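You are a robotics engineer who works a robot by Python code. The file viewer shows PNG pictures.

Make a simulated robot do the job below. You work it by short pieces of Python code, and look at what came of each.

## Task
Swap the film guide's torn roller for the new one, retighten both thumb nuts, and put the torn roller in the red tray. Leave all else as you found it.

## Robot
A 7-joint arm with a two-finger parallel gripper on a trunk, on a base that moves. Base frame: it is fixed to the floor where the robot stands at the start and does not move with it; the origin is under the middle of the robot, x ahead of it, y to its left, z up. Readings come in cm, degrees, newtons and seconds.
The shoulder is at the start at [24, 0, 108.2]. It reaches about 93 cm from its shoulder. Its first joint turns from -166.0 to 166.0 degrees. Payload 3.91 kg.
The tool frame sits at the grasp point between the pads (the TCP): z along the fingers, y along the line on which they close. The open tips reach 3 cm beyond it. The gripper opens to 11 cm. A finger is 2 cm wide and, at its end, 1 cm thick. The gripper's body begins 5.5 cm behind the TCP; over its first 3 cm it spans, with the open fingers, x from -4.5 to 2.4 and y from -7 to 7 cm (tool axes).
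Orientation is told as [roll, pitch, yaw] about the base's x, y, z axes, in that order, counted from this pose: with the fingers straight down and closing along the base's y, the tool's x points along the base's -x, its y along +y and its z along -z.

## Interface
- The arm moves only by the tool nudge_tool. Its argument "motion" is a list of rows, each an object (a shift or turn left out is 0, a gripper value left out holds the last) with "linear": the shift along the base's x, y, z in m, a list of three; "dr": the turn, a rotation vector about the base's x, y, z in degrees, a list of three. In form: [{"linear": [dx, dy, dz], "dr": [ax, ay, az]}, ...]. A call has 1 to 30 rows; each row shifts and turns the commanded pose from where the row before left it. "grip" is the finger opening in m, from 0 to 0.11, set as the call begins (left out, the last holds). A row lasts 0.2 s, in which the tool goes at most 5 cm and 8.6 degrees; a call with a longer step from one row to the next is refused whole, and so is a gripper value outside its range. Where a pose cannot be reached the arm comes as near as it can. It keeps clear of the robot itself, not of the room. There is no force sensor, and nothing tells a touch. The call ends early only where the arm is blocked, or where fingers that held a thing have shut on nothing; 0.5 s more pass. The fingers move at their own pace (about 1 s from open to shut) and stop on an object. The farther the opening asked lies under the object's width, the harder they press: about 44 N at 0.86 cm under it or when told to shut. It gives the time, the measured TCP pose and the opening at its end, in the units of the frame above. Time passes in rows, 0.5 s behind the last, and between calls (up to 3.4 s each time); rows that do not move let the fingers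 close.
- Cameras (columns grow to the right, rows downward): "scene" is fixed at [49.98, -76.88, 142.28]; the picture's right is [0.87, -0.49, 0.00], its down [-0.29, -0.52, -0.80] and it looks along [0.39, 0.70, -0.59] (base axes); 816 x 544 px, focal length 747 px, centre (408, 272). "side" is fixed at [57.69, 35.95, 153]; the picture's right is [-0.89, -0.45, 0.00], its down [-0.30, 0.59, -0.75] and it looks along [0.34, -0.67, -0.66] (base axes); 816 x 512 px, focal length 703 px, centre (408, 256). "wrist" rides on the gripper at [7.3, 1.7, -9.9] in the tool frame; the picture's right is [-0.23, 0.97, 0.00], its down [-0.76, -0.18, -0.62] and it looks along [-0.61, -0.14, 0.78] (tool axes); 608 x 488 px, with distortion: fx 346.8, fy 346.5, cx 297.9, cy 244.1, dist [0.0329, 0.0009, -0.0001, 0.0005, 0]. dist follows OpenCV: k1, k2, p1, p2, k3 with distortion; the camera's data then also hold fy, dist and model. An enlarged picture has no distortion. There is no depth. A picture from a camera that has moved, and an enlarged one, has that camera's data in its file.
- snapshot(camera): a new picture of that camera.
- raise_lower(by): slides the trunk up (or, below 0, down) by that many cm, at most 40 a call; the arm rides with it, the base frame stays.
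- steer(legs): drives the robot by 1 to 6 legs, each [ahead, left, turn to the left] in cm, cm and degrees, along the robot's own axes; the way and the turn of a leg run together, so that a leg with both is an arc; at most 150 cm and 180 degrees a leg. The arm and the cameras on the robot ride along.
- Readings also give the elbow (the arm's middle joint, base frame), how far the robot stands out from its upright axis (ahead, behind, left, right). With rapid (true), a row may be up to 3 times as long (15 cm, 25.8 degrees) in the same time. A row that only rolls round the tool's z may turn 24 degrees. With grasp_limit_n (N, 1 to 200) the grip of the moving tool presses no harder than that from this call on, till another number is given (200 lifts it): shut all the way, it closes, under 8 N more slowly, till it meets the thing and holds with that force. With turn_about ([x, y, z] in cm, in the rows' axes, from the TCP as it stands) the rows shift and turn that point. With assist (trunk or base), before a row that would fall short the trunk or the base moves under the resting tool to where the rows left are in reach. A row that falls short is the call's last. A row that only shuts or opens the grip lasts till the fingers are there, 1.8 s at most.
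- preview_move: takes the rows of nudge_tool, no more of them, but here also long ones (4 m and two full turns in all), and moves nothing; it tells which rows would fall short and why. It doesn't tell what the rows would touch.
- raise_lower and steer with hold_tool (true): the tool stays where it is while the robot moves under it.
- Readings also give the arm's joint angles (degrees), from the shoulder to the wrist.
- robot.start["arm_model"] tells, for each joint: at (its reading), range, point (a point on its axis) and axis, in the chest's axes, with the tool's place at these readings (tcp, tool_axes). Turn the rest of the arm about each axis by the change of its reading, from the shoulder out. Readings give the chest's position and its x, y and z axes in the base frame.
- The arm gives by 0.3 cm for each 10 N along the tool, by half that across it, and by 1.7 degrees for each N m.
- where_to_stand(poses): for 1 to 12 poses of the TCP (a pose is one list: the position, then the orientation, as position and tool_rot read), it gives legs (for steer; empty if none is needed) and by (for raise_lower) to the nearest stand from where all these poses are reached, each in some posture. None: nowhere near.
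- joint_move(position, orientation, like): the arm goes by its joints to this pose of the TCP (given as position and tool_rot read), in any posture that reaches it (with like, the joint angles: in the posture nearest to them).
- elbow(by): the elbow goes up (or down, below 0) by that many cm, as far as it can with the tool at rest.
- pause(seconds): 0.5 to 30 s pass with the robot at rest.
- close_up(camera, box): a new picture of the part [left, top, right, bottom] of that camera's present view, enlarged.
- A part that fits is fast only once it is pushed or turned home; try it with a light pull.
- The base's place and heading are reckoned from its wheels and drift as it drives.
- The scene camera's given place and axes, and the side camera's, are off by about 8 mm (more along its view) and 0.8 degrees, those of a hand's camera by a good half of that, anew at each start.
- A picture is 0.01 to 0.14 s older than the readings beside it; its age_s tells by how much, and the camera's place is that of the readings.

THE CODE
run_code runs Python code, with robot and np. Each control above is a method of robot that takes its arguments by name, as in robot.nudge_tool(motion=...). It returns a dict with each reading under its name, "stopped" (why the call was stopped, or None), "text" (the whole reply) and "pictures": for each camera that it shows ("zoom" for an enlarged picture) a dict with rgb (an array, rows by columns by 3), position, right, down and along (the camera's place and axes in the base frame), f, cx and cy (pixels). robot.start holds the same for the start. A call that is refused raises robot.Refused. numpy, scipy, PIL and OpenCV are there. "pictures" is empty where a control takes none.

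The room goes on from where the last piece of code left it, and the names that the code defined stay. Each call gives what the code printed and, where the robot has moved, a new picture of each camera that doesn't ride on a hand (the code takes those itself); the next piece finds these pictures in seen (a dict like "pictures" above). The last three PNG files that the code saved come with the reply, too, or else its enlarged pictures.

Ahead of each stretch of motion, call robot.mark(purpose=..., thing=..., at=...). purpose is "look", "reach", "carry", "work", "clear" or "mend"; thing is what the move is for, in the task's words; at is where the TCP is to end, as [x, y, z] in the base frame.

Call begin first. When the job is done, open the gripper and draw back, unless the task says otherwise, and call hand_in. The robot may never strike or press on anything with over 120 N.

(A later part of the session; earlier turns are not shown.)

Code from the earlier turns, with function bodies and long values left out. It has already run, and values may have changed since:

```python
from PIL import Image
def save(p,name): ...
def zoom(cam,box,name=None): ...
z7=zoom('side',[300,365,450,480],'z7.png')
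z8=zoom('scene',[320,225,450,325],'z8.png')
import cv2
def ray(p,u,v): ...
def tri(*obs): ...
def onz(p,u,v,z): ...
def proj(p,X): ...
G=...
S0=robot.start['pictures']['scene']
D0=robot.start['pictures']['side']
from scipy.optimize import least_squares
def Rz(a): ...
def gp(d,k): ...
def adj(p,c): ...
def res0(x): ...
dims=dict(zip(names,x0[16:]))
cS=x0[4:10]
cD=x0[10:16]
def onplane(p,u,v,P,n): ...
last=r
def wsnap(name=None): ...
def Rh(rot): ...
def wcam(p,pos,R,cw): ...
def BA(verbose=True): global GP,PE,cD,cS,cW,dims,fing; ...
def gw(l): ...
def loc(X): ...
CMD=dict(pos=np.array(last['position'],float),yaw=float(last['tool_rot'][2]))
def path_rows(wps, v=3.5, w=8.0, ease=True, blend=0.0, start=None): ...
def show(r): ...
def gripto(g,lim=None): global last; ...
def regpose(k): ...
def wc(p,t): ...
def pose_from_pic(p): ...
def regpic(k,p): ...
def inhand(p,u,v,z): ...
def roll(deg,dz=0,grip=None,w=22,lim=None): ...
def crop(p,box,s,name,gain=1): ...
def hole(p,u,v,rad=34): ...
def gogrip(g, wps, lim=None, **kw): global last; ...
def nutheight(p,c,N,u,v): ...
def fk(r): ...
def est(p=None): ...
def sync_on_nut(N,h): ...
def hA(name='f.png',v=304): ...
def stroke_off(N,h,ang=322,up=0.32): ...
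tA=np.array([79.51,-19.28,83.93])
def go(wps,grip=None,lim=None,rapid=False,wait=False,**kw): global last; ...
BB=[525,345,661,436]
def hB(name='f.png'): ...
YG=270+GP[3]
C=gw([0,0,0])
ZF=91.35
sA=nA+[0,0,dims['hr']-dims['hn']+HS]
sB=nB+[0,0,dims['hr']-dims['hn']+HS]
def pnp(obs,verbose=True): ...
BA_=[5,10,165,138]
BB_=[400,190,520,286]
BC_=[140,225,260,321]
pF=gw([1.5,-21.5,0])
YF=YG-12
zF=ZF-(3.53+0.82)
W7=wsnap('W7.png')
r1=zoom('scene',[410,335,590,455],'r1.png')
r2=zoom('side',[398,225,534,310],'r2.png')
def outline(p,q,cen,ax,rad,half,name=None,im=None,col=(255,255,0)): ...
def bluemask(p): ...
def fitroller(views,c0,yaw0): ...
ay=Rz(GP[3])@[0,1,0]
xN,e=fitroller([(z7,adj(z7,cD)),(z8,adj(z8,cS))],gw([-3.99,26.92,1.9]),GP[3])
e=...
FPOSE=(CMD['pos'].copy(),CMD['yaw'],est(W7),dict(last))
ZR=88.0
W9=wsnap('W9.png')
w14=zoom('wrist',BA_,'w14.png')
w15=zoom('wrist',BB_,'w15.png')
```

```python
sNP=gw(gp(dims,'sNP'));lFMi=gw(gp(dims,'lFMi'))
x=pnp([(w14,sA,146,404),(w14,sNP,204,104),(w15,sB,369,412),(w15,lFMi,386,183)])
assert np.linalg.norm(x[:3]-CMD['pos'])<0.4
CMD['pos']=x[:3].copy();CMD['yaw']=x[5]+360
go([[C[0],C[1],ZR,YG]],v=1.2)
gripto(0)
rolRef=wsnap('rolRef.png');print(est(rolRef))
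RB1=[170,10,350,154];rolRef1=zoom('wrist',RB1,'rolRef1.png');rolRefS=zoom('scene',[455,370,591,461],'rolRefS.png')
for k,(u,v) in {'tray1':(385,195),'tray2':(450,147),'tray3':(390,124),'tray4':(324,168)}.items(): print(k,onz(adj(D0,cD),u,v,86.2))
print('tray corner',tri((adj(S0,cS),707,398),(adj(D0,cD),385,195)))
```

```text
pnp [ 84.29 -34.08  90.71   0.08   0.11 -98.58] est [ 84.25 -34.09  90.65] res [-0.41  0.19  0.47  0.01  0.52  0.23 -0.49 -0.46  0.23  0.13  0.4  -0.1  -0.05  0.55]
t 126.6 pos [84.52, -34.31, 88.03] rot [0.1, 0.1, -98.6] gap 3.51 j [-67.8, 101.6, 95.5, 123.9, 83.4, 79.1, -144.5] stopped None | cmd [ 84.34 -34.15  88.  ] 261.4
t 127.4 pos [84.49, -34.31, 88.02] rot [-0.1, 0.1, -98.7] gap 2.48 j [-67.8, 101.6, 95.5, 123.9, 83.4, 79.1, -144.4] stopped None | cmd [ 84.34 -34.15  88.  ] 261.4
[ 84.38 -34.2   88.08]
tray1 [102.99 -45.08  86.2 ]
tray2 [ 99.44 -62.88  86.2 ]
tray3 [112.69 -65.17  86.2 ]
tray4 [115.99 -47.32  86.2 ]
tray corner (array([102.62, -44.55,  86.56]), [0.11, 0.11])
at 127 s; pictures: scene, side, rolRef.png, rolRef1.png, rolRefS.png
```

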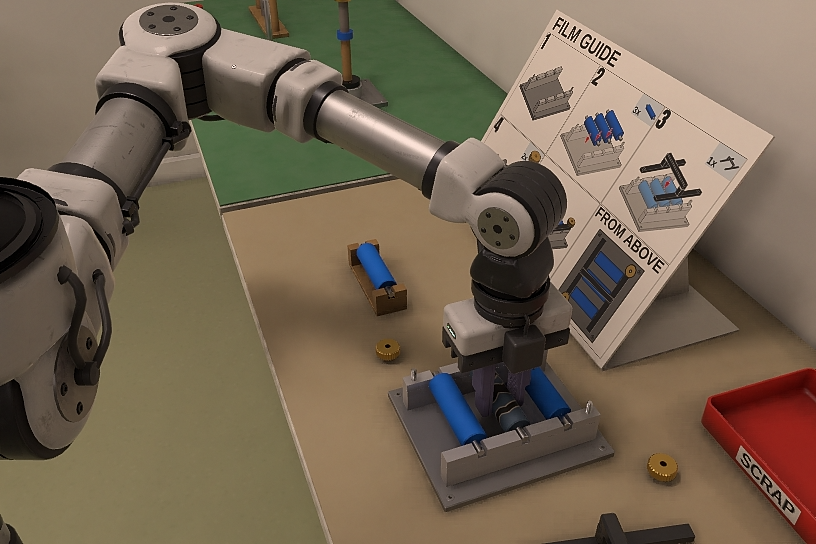

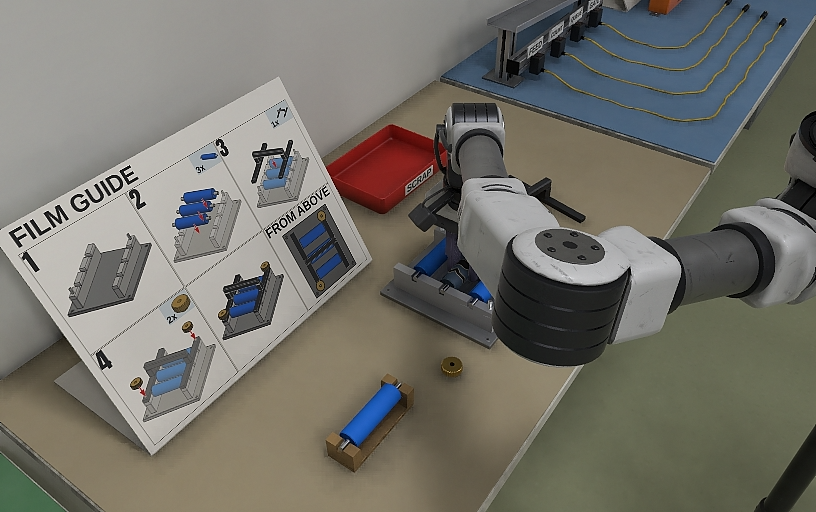

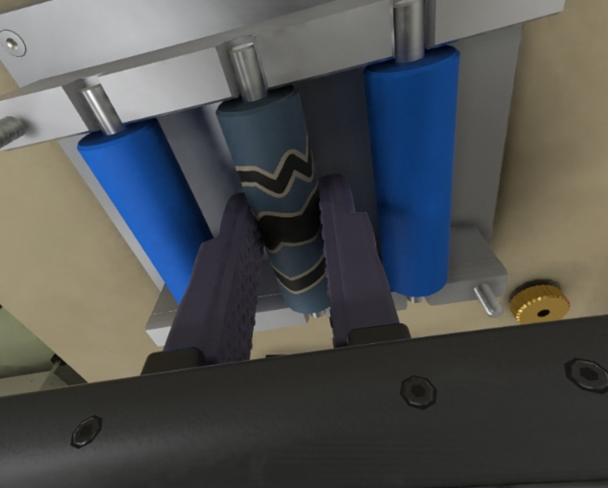

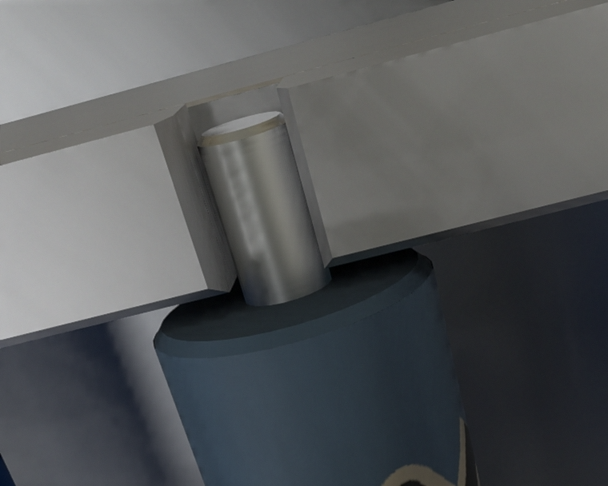

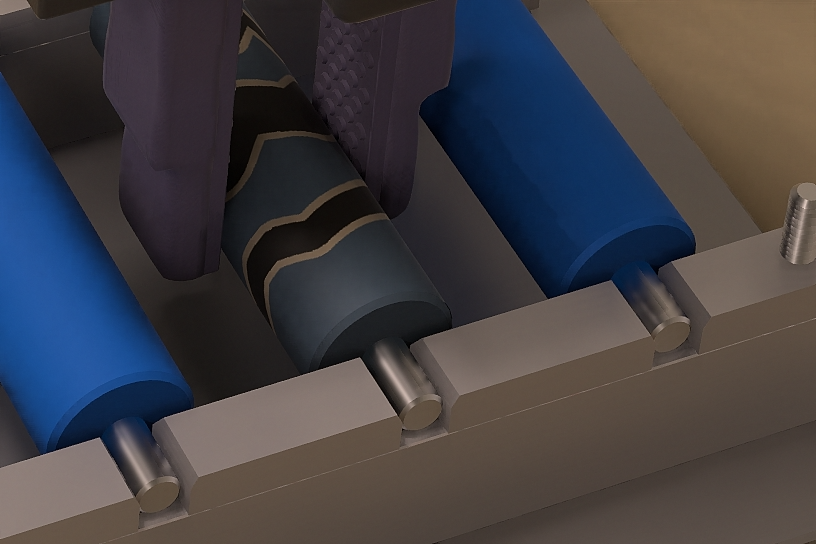

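```python
pT=np.array([106.6,-54.7]);YT=259.5
wp=[[C[0],C[1],95,YG],[pT[0],pT[1],94.5,YT],[pT[0],pT[1],86.6,YT]]
rows,_=path_rows(wp,v=3,blend=2.5);t=robot.preview_move(motion=rows)['text'];print(t)
assert 'every row' in t
robot.mark(purpose='carry',thing='torn roller',at=[pT[0],pT[1],85.7])
go(wp,v=3,blend=2.5)
W10=wsnap('W10.png');print(est(W10))
t1=zoom('scene',[670,360,816,530],'t1.png');t2=zoom('side',[315,115,475,220],'t2.png')
```

```text
every row is in reach
t 131.2 pos [106.73, -54.94, 86.48] rot [0.2, 0.1, -100.5] gap 2.48 j [-18.0, 94.8, 100.4, 59.4, 80.8, 83.5, -128.2] stopped None | cmd [106.6 -54.7  86.6] 259.5
[106.63 -54.87  86.47]
at 131 s; pictures: scene, side, W10.png, t1.png, t2.png
```

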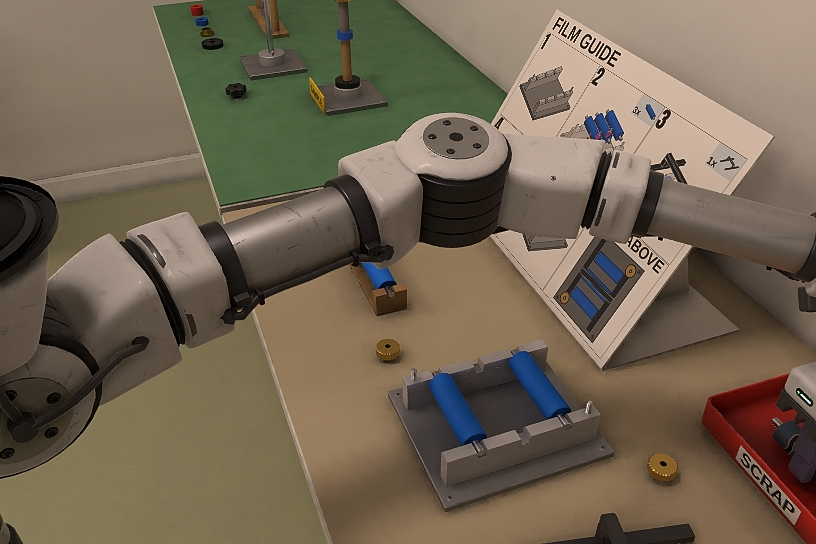

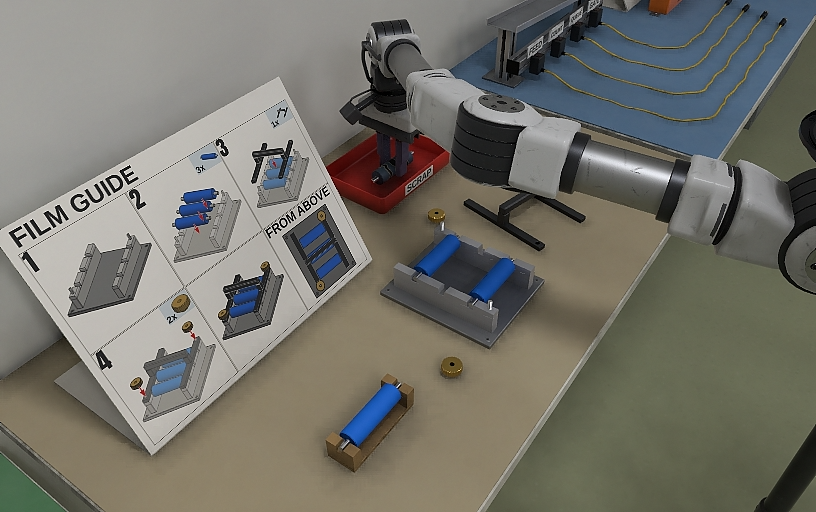

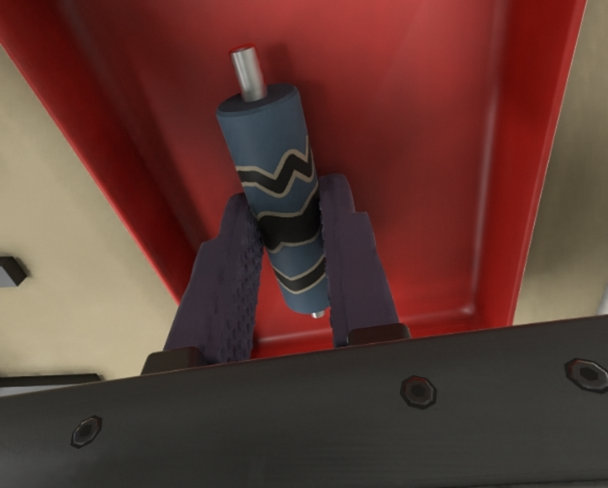

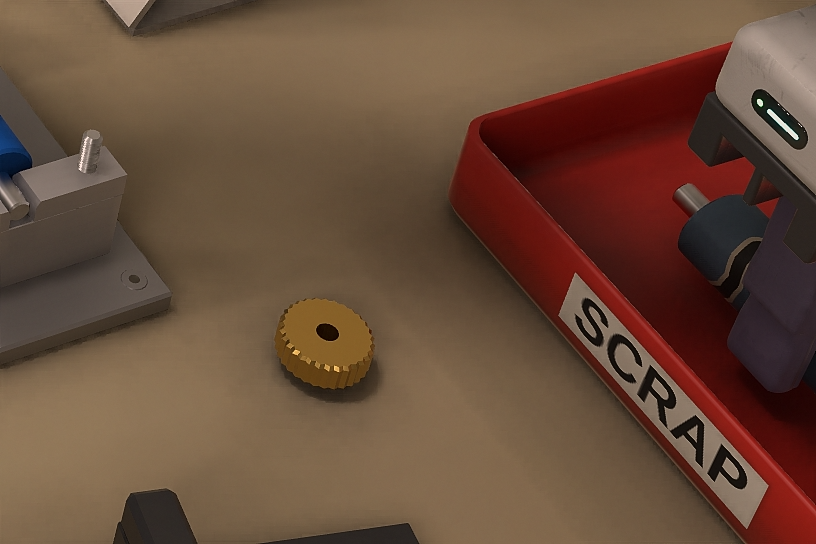

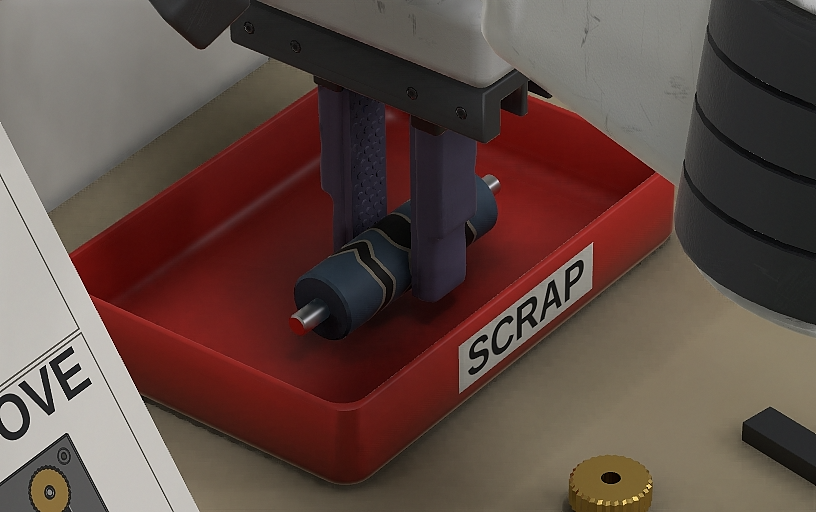

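```python
emptyS=zoom('scene',[455,370,591,461]);
go([[pT[0],pT[1],85.75,YT]],v=0.5);print(est())
robot.mark(purpose='clear',thing='torn roller',at=[pT[0],pT[1],93])
gripto(4.0)
t2=zoom('side',[315,115,475,220],'t2.png')
pN=gw([-4.0,26.85,1.96]);ZNR=pN[2]+1.66
robot.mark(purpose='reach',thing='new roller',at=[pN[0],pN[1],ZNR])
go([[pT[0],pT[1],95,YT],[89,-41,96,YG],[pN[0],pN[1],95,YG],[pN[0],pN[1],ZNR+2.75,YG]],v=4,blend=4)
W11=wsnap('W11.png');print(est(W11));w16=zoom('wrist',RB1,'w16.png')
```

```text
t 132.2 pos [106.68, -54.91, 85.84] rot [0.2, 0.0, -100.5] gap 2.48 j [-18.0, 94.2, 100.7, 59.3, 81.1, 83.0, -128.0] stopped None | cmd [106.6  -54.7   85.75] 259.5
[106.65 -54.77  85.8 ]
t 133.0 pos [106.68, -54.89, 85.84] rot [0.2, 0.0, -100.5] gap 4.0 j [-18.0, 94.2, 100.7, 59.3, 81.1, 83.0, -128.0] stopped None | cmd [106.6  -54.7   85.75] 259.5
t 137.4 pos [84.33, -7.4, 89.68] rot [0.0, 0.0, -98.6] gap 4.0 j [-95.5, 97.7, 92.7, 109.0, 83.5, 84.9, -102.6] stopped None | cmd [84.4  -7.01 89.63] 261.4
[84.3  -7.26 89.55]
at 137 s; pictures: scene, side, t2.png, W11.png, w16.png
```

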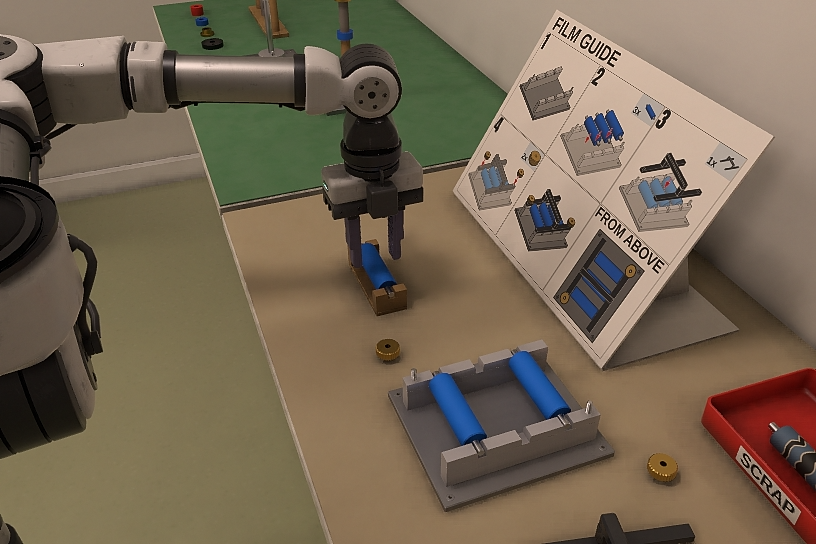

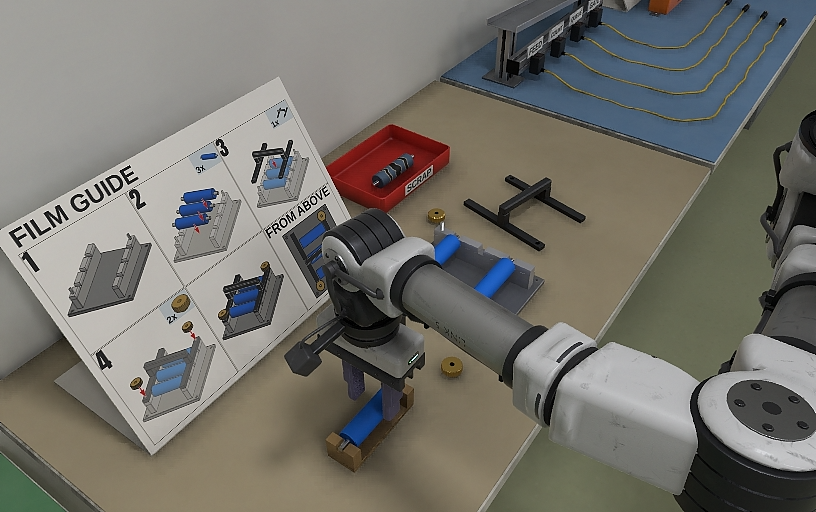

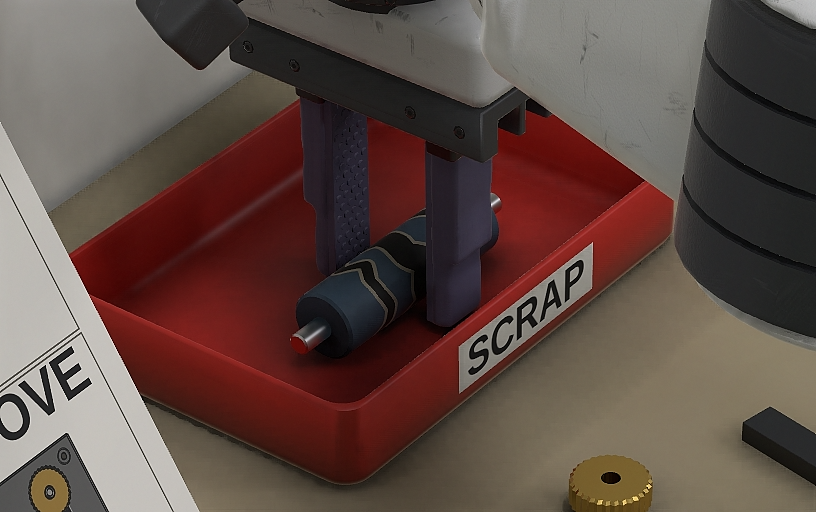

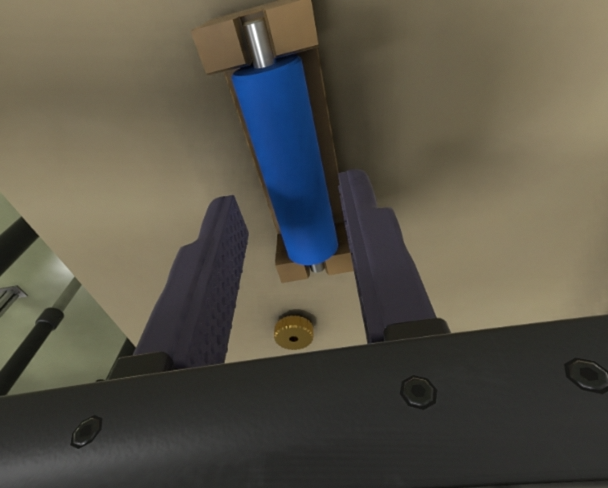

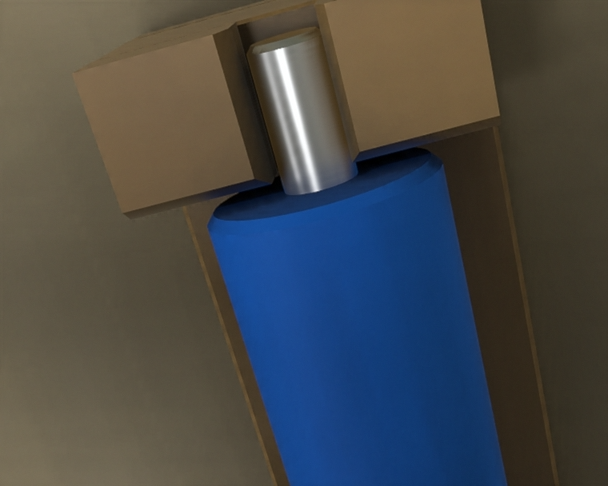

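```python
CC={k:tri((adj(z8,cS),*a),(adj(z7,cD),*b))[0] for k,(a,b) in G.items()}
x=pnp([(w16,CC['c1'],73,73),(W11,CC['c4'],279.5,281.5),(W11,tA,294,339),(W11,CC['c1'],191.5,31.5)])
assert np.linalg.norm(x[:3]-CMD['pos'])<0.5
CMD['pos']=x[:3].copy()
go([[pN[0],pN[1],ZNR,YG]],v=1.2)
gripto(0)
W12=wsnap('W12.png');print(est(W12));w17=zoom('wrist',RB1,'w17.png')
```

```text
pnp [ 84.24  -7.3   89.63   0.04  -0.06 -98.56] est [84.3  -7.26 89.55] res [-0.05  0.17  1.32  0.46 -0.38 -0.47 -0.53 -0.41 -0.41 -0.25  0.55 -0.04  0.1   0.29]
t 138.6 pos [84.58, -6.88, 86.89] rot [0.0, 0.0, -98.6] gap 4.0 j [-95.0, 95.9, 95.5, 108.1, 86.0, 82.9, -102.2] stopped None | cmd [84.4  -7.01 86.88] 261.4
t 139.5 pos [84.57, -6.88, 86.88] rot [-0.1, 0.0, -98.6] gap 2.47 j [-95.0, 95.9, 95.5, 108.1, 86.0, 83.0, -102.2] stopped None | cmd [84.4  -7.01 86.88] 261.4
[84.51 -6.77 86.82]
at 140 s; pictures: scene, side, W12.png, w17.png
```

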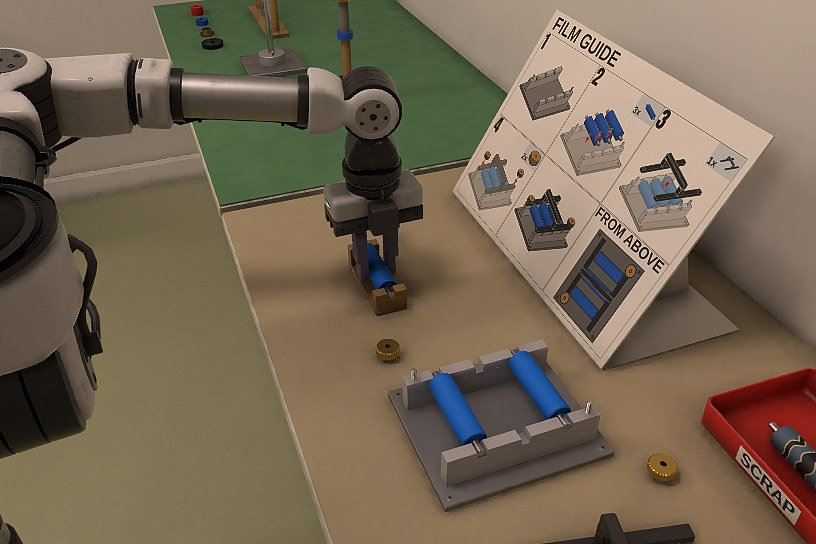

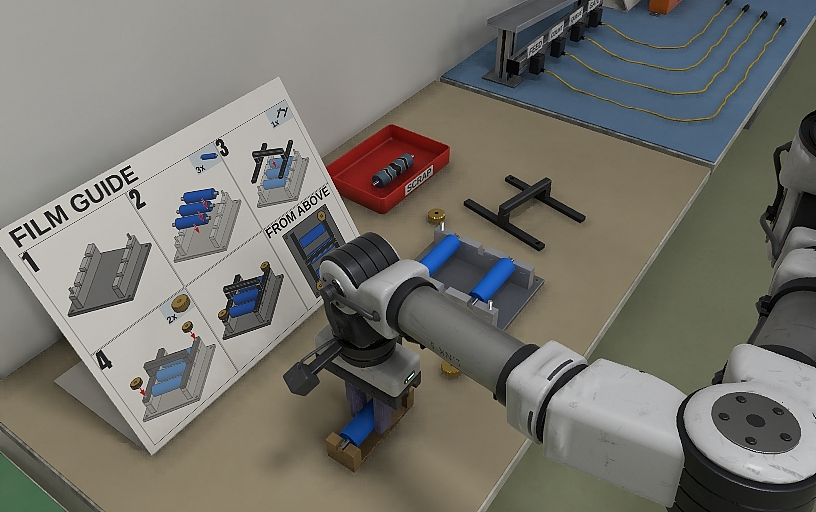

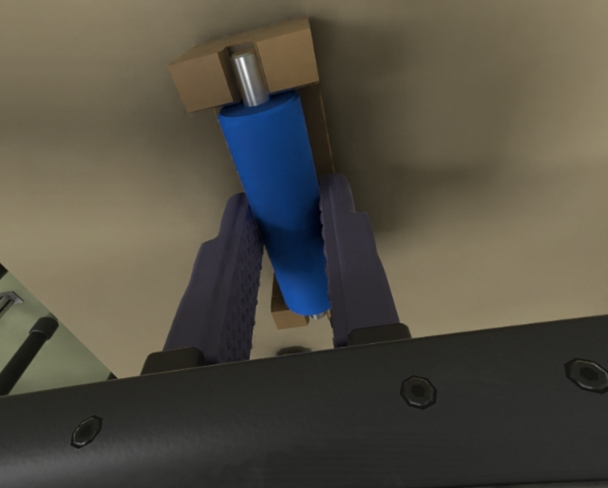

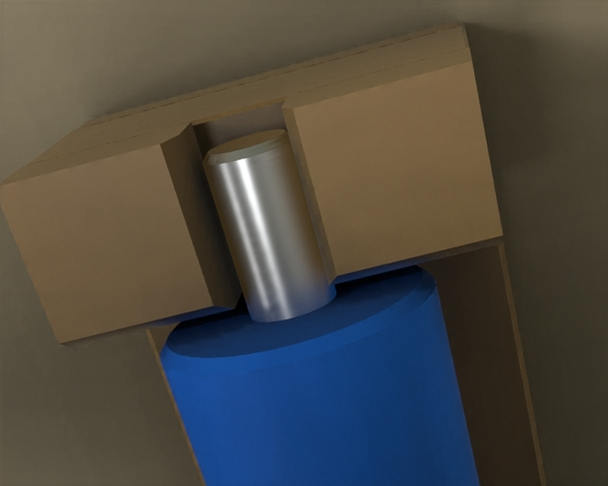

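```python
oRef=inhand(rolRef1,283,302,-1.66+0.38);oNew=inhand(w17,287,319,-1.63+0.38);print(oRef,oNew)
CMD['pos']+=[0.1,0.22,0]
off=oNew[0]+4.22;print('roller centre along hand x',off,oRef[0]+4.22)
tgt=C-Rz(YG)@[oNew[0]-oRef[0],0,0]
robot.mark(purpose='carry',thing='new roller',at=[tgt[0],tgt[1],ZR])
p=CMD['pos']
go([[p[0],p[1],94,YG],[tgt[0],tgt[1],94,YG],[tgt[0],tgt[1],ZR+2.2,YG]],v=3,blend=2)
W13=wsnap();print(est(W13))
w14=zoom('wrist',BA_,'w14.png');w15=zoom('wrist',BB_,'w15.png');w18=zoom('wrist',RB1,'w18.png')
```

```text
[-4.42 -0.01 -1.28] [-4.28 -0.01 -1.25]
roller centre along hand x -0.05911111519297574 -0.19530336400289716
t 142.8 pos [84.63, -34.21, 90.3] rot [0.0, -0.1, -98.6] gap 2.47 j [-68.7, 102.6, 92.6, 123.4, 80.9, 80.9, -143.4] stopped None | cmd [ 84.36 -34.02  90.2 ] 261.4
[ 84.56 -33.96  90.27]
at 143 s; pictures: scene, side, w14.png, w15.png, w18.png
```

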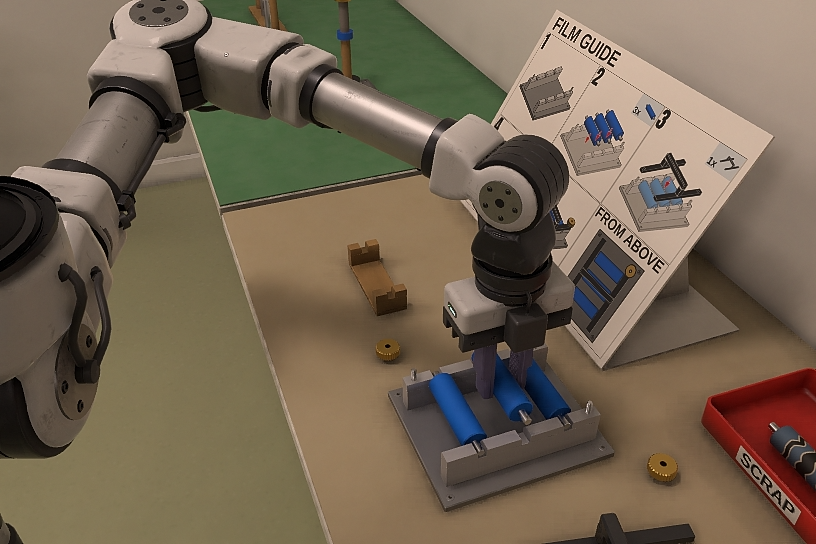

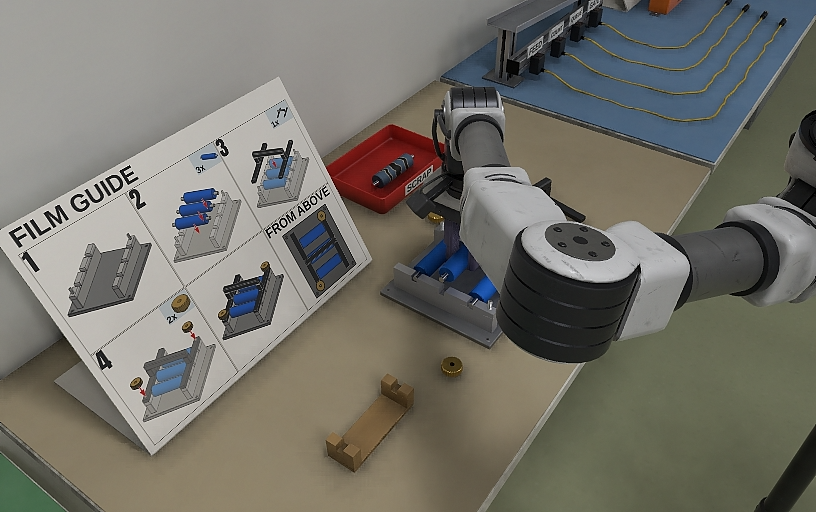

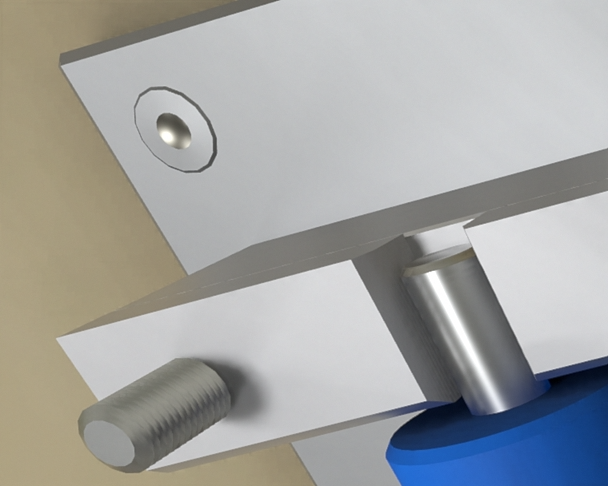

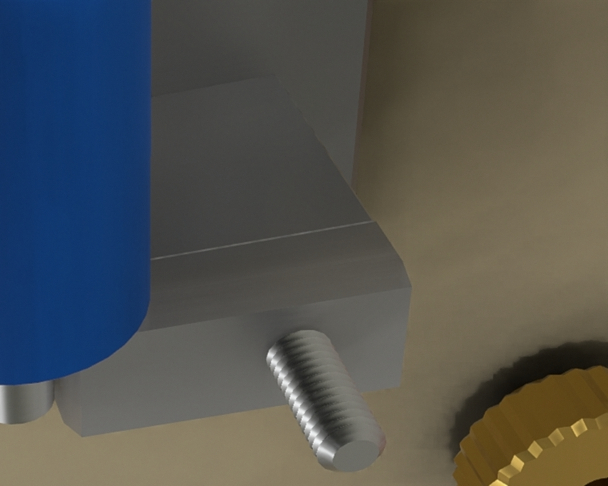

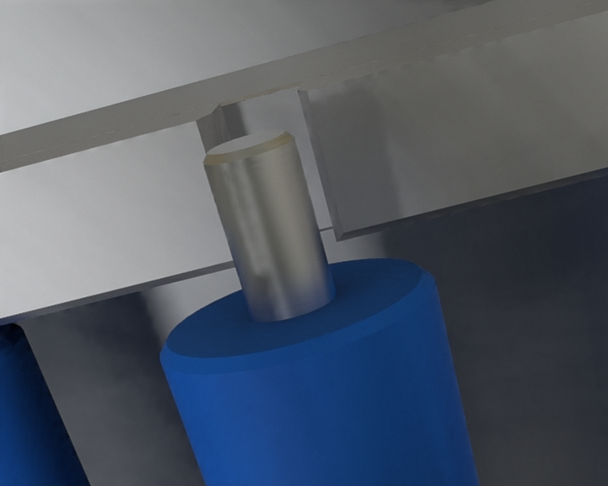

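```python
x=pnp([(w14,sA,109,443),(w14,sNP,174,131),(w15,sB,355,455),(w15,lFMi,373,221)])
print('hand local',loc(x[:3]))
q=wcam(w18,x[:3],Rh(x[3:]),cW);print('new P end',loc(onz(q,287,319,x[2]-1.63+0.38)))
print('neighbour P end',loc(onz(wcam(w14,x[:3],Rh(x[3:]),cW),497,412,86.36+0.38)))
print('torn M axle end',loc(onz(adj(rolRefS,cS),423,412,86.36)),'right',loc(onz(adj(rolRefS,cS),672,333,86.36)),'left',loc(onz(adj(rolRefS,cS),158,494,86.36)))
print('P axle ends',[loc(onz(adj(r2,cD),u,v,86.36)) for u,v in((102,323),(266,402),(437,483))])
s1=zoom('scene',[455,370,591,461],'s1.png');s2=zoom('side',[398,225,534,310],'s2.png')
```

```text
pnp [ 84.55 -33.94  90.35   0.06  -0.08 -98.59] est [ 84.56 -33.96  90.27] res [-0.38  0.51  0.55 -0.46  0.3   0.48 -0.41 -0.66 -0.09  0.1   0.53  0.08  0.25  0.15]
hand local [0.17 0.24 7.09]
new P end [0.16 4.52 5.84]
neighbour P end [-4.59  4.34  3.48]
torn M axle end [ 0.07 -5.64  3.1 ] right [ 4.62 -5.61  3.1 ] left [-4.59 -5.62  3.1 ]
P axle ends [array([4.6 , 5.66, 3.1 ]), array([0.  , 5.68, 3.1 ]), array([-4.57,  5.66,  3.1 ])]
at 143 s; pictures: s1.png, s2.png
```

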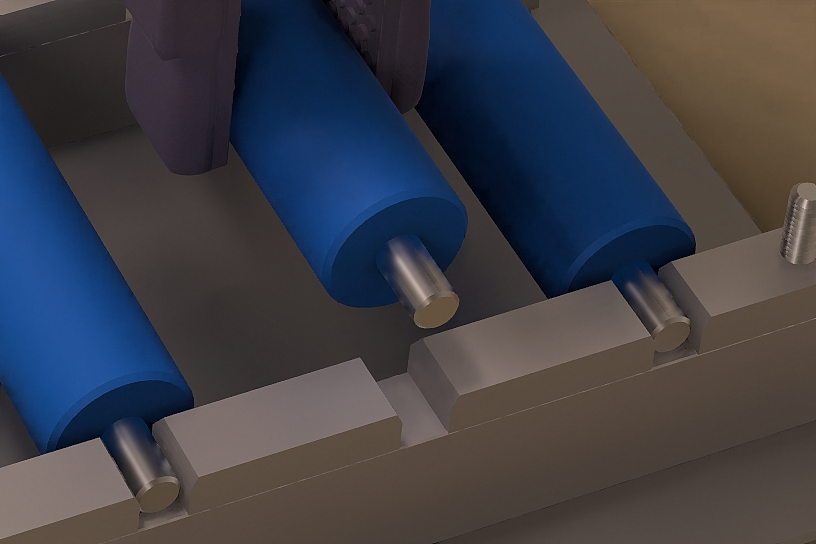

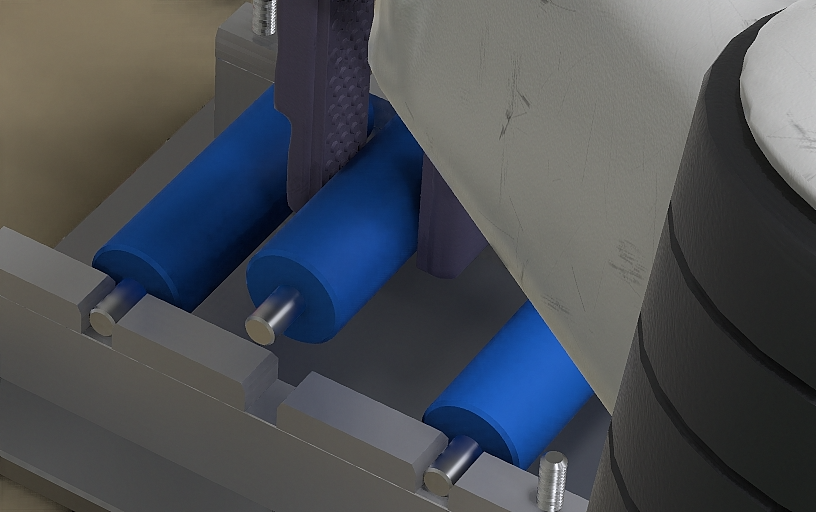

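```python
def rollerfit(s1,m,s2,pp):
    def res(x):
        a=Rz(x[3])@[0,5.65,0]
        return np.r_[proj(adj(s1,cS),gw(x[:3]-a))-m,proj(adj(s2,cD),gw(x[:3]+a))-pp]
    s=least_squares(res,[0,0,5,0]);return s.x
rf=rollerfit(s1,(436,312),s2,(258,332));print(rf)
d=-Rz(GP[3])@[0.5*(rf[0]+0.16)-0.02,0.5*(rf[1]+0.2)-0.02,0];print(d)
assert np.linalg.norm(d)<0.45
CMD['pos']=x[:3].copy();p=CMD['pos']+d
go([[p[0],p[1],p[2]-0.45,YG]],v=0.35)
s1=zoom('scene',[455,370,591,461],'s1.png');s2=zoom('side',[398,225,534,310],'s2.png');w18=zoom('wrist',RB1,'w18.png')
```

```text
[ 0.18  0.15  5.26 -0.25]
[-0.17 -0.13  0.  ]
t 143.7 pos [84.6, -34.24, 89.83] rot [0.0, 0.0, -98.6] gap 2.47 j [-68.4, 102.3, 93.2, 123.8, 81.4, 80.5, -143.9] stopped None | cmd [ 84.38 -34.07  89.9 ] 261.4
at 144 s; pictures: scene, side, s1.png, s2.png, w18.png
```

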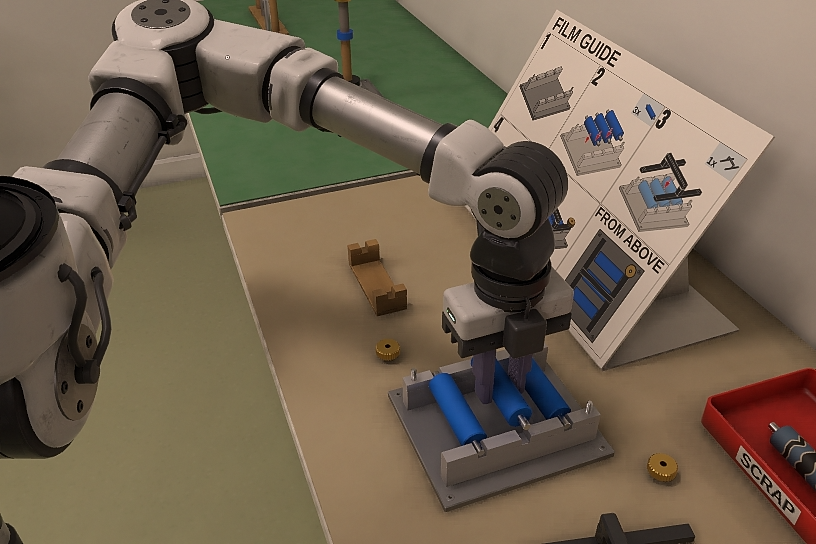

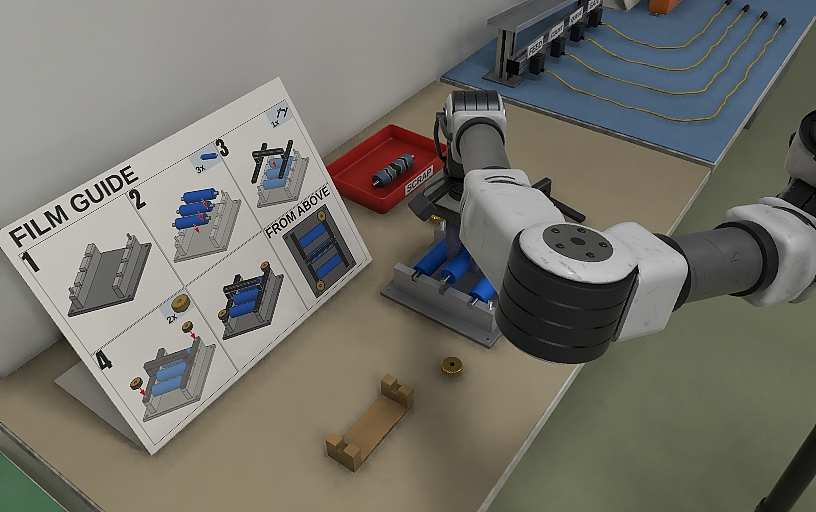

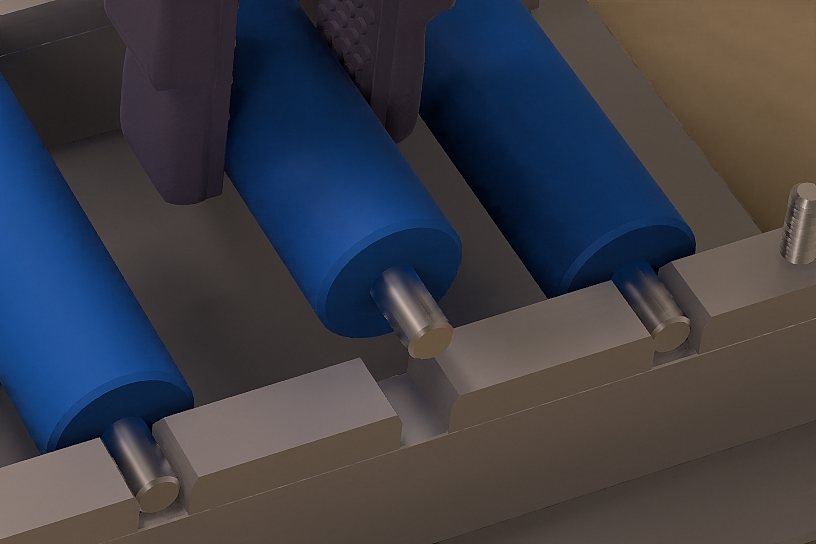

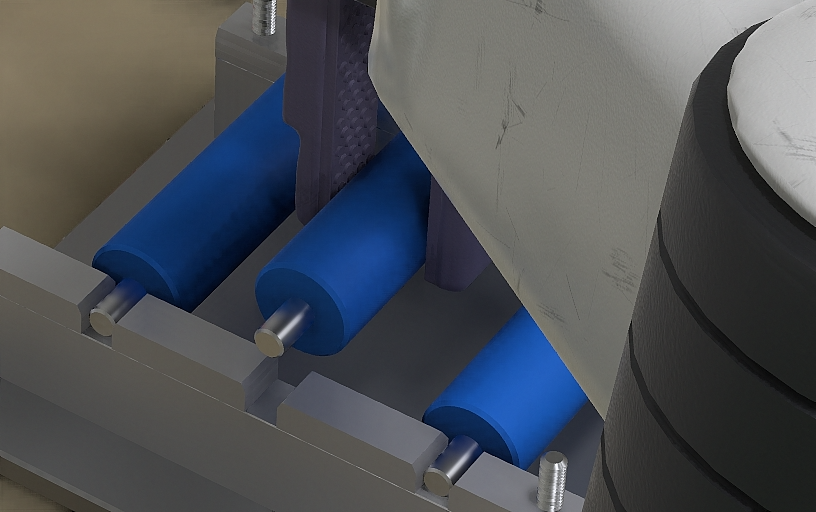

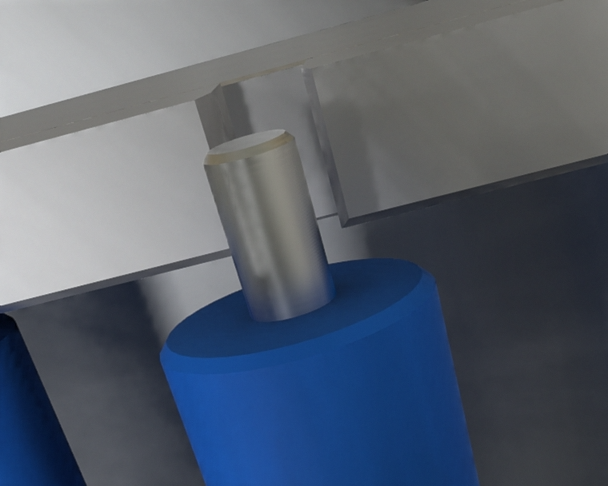

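```python
rf=rollerfit(s1,(431,343),s2,(268,345));print(rf)
assert abs(rf[0])<0.15 and abs(rf[1])<0.18
d=-Rz(GP[3])@[rf[0]*0.7,rf[1]*0.6,0];p=CMD['pos']+d
go([[p[0],p[1],p[2]-(rf[2]-3.1)-0.08,YG]],v=0.45)
print(est())
s1=zoom('scene',[455,370,591,461],'s1.png');s2=zoom('side',[398,225,534,310],'s2.png');w18=zoom('wrist',RB1,'w18.png')
```

```text
[ 0.03 -0.04  4.8  -0.16]
t 145.0 pos [84.59, -34.37, 88.03] rot [0.0, 0.0, -98.6] gap 2.47 j [-68.1, 101.2, 95.5, 124.0, 83.7, 79.2, -144.4] stopped None | cmd [ 84.36 -34.05  88.12] 261.4
[ 84.37 -34.16  88.  ]
at 145 s; pictures: scene, side, s1.png, s2.png, w18.png
```

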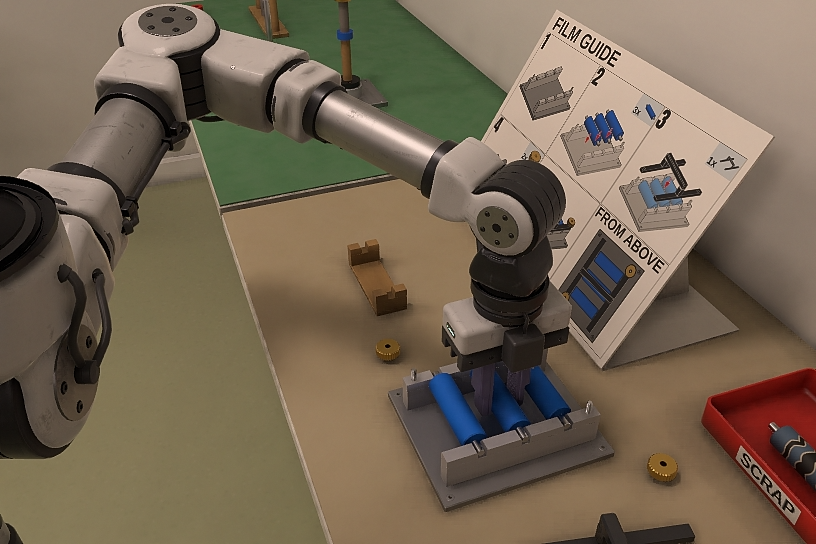

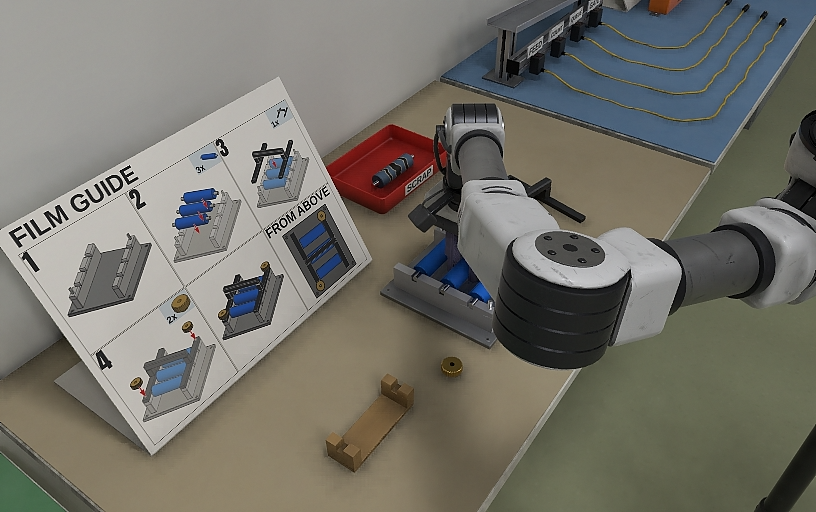

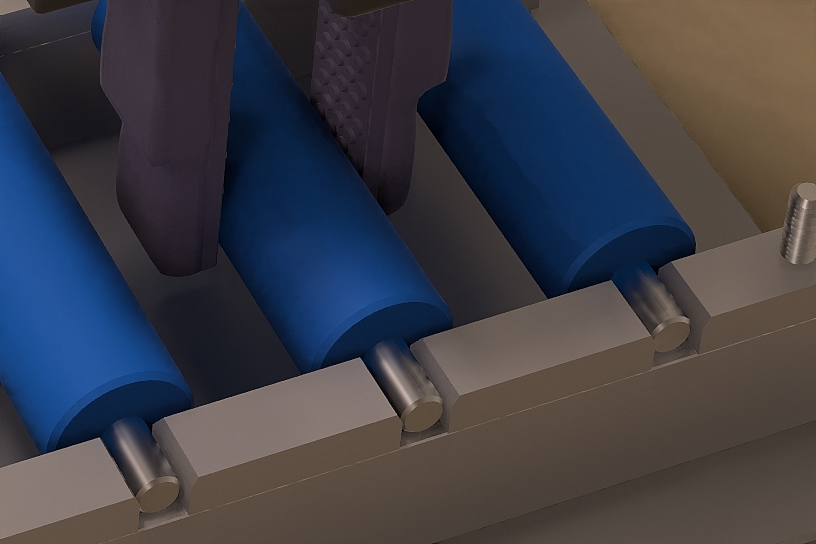

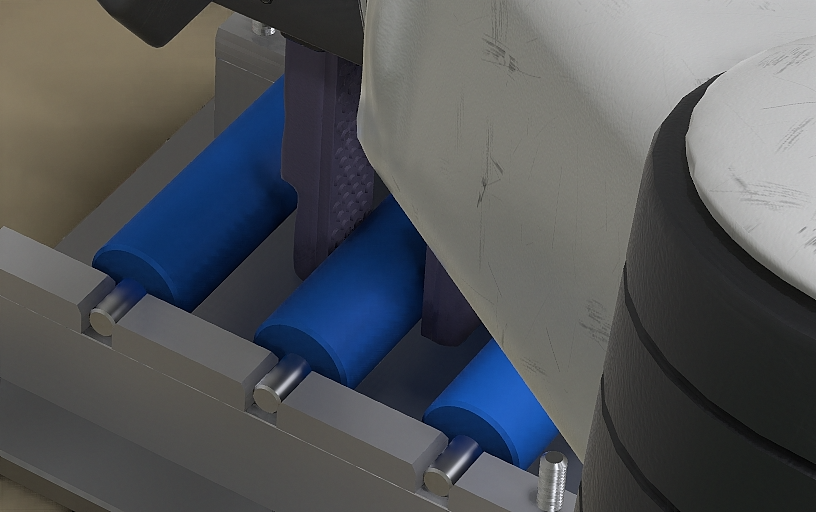

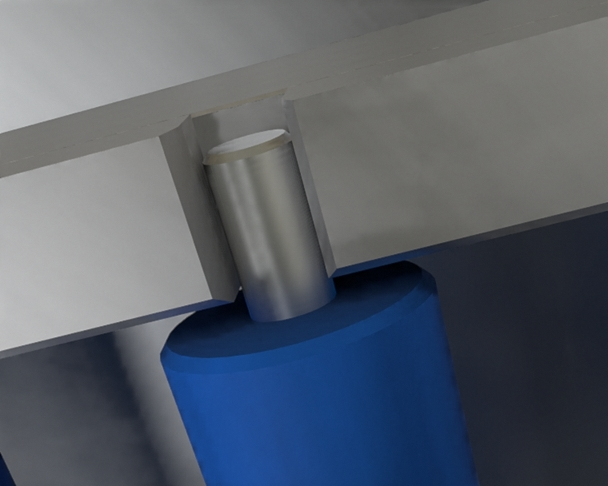

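```python
robot.mark(purpose='clear',thing='new roller',at=[C[0],C[1],94])
gripto(3.4)
CMD['pos']+=[0,-0.08,-0.08]
fp=FPOSE[2];fy=360-111.05
robot.mark(purpose='reach',thing='film guide frame',at=[fp[0],fp[1],86.9])
p=CMD['pos']
go([[p[0],p[1],94,YG],[fp[0],fp[1],94,fy],[fp[0],fp[1],89.5,fy]],v=3,blend=2.5)
W14=wsnap('W14.png');print(est(W14))
s1=zoom('scene',[410,335,590,455],'s1.png')
print(FPOSE[3]['position'],FPOSE[3]['tool_rot'],FPOSE[3]['joint angles'])
```

```text
t 145.5 pos [84.57, -34.35, 88.03] rot [0.1, 0.0, -98.6] gap 3.4 j [-68.1, 101.2, 95.5, 124.0, 83.7, 79.1, -144.4] stopped None | cmd [ 84.36 -34.05  88.12] 261.4
t 148.4 pos [82.75, -55.51, 89.6] rot [-0.2, 0.1, -110.6] gap 3.4 j [-35.0, 102.9, 95.6, 115.3, 80.6, 79.8, -156.4] stopped None | cmd [ 82.57 -55.61  89.5 ] 248.9
[ 82.62 -55.43  89.42]
[82.66, -55.67, 86.86] [0.1, 0.1, -111.1] [-34.3, 101.7, 98.7, 115.4, 83.0, 77.2, -156.7]
at 148 s; pictures: scene, side, W14.png, s1.png
```

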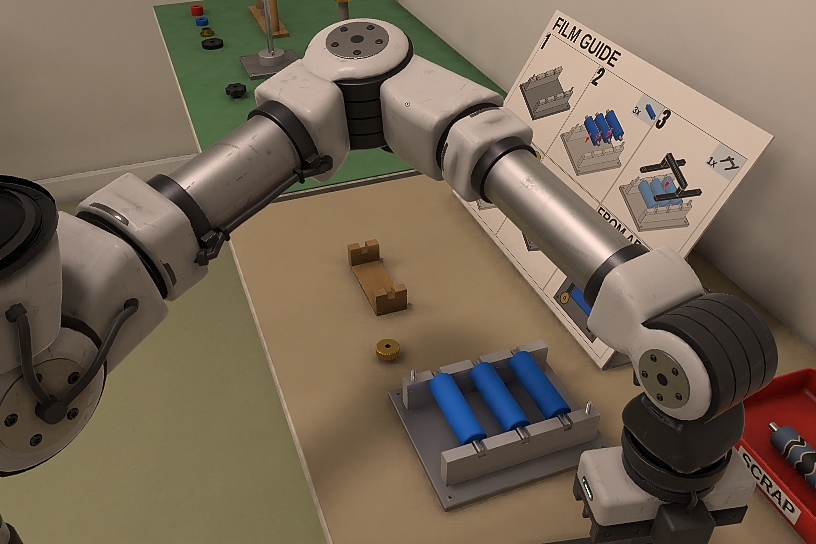

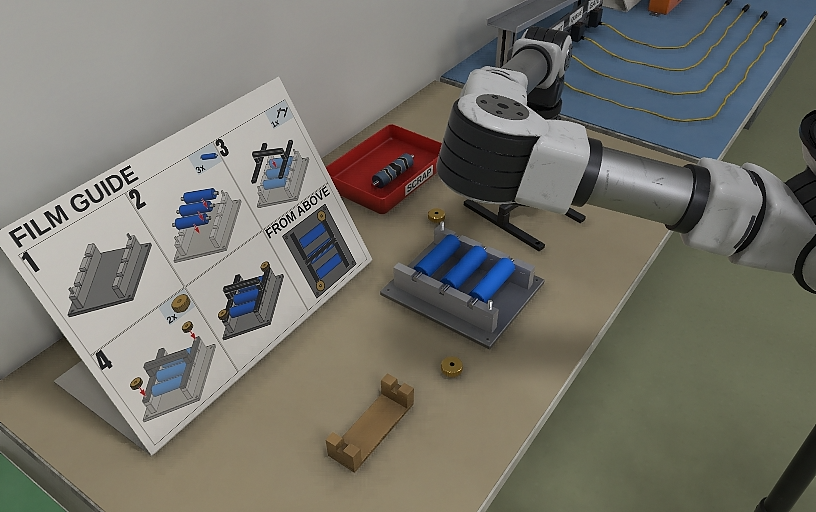

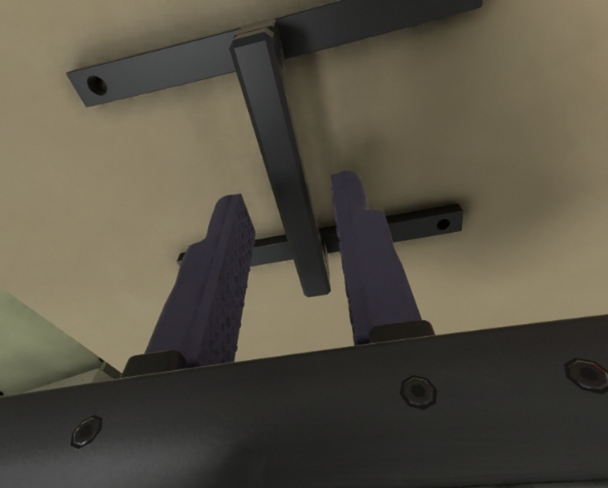

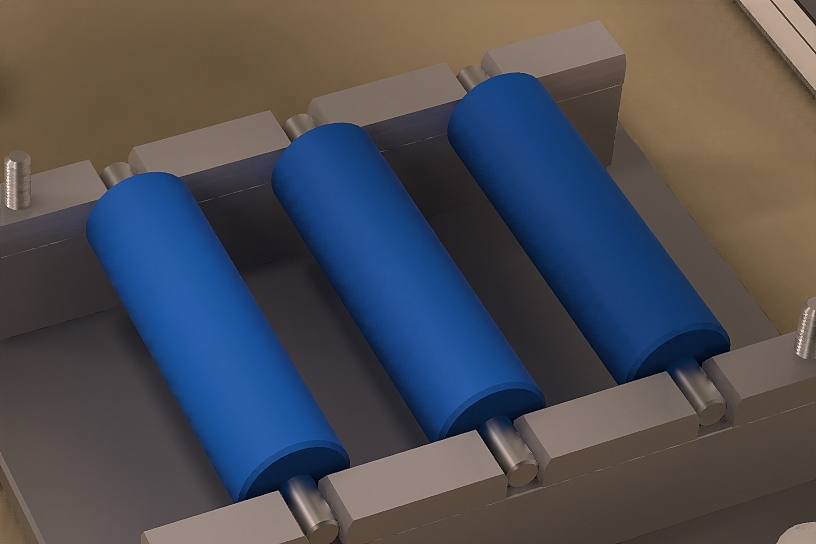

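```python
CMD['pos']+=[0.04,0.1,0];CMD['yaw']+=0.25
go([[fp[0],fp[1],86.95,fy]],v=1.3,grip=2.4)
gripto(0)
robot.mark(purpose='carry',thing='film guide frame',at=[C[0],C[1],ZF])
go([[fp[0],fp[1],ZF+4,fy],[C[0],C[1],ZF+4,YG],[C[0],C[1],ZF+2.2,YG]],v=3,blend=1.8)
print(est())
w14=zoom('wrist',BA_,'w14.png');w15=zoom('wrist',BB_,'w15.png');w19=zoom('wrist',BC_,'w19.png')
```

```text
t 149.4 pos [82.49, -55.78, 87.0] rot [-0.1, 0.2, -111.2] gap 2.39 j [-34.2, 101.2, 98.4, 115.3, 83.3, 77.9, -156.6] stopped None | cmd [ 82.57 -55.61  86.95] 248.9
t 150.1 pos [82.49, -55.78, 86.99] rot [-0.1, 0.2, -111.2] gap 1.33 j [-34.2, 101.2, 98.4, 115.3, 83.3, 77.9, -156.6] stopped None | cmd [ 82.57 -55.61  86.95] 248.9
t 152.9 pos [84.24, -34.28, 93.28] rot [0.1, -0.2, -98.9] gap 1.32 j [-69.4, 104.1, 88.2, 123.6, 77.2, 83.5, -143.1] stopped None | cmd [ 84.34 -34.15  93.55] 261.4
[ 84.15 -34.2   93.31]
at 153 s; pictures: scene, side, w14.png, w15.png, w19.png
```

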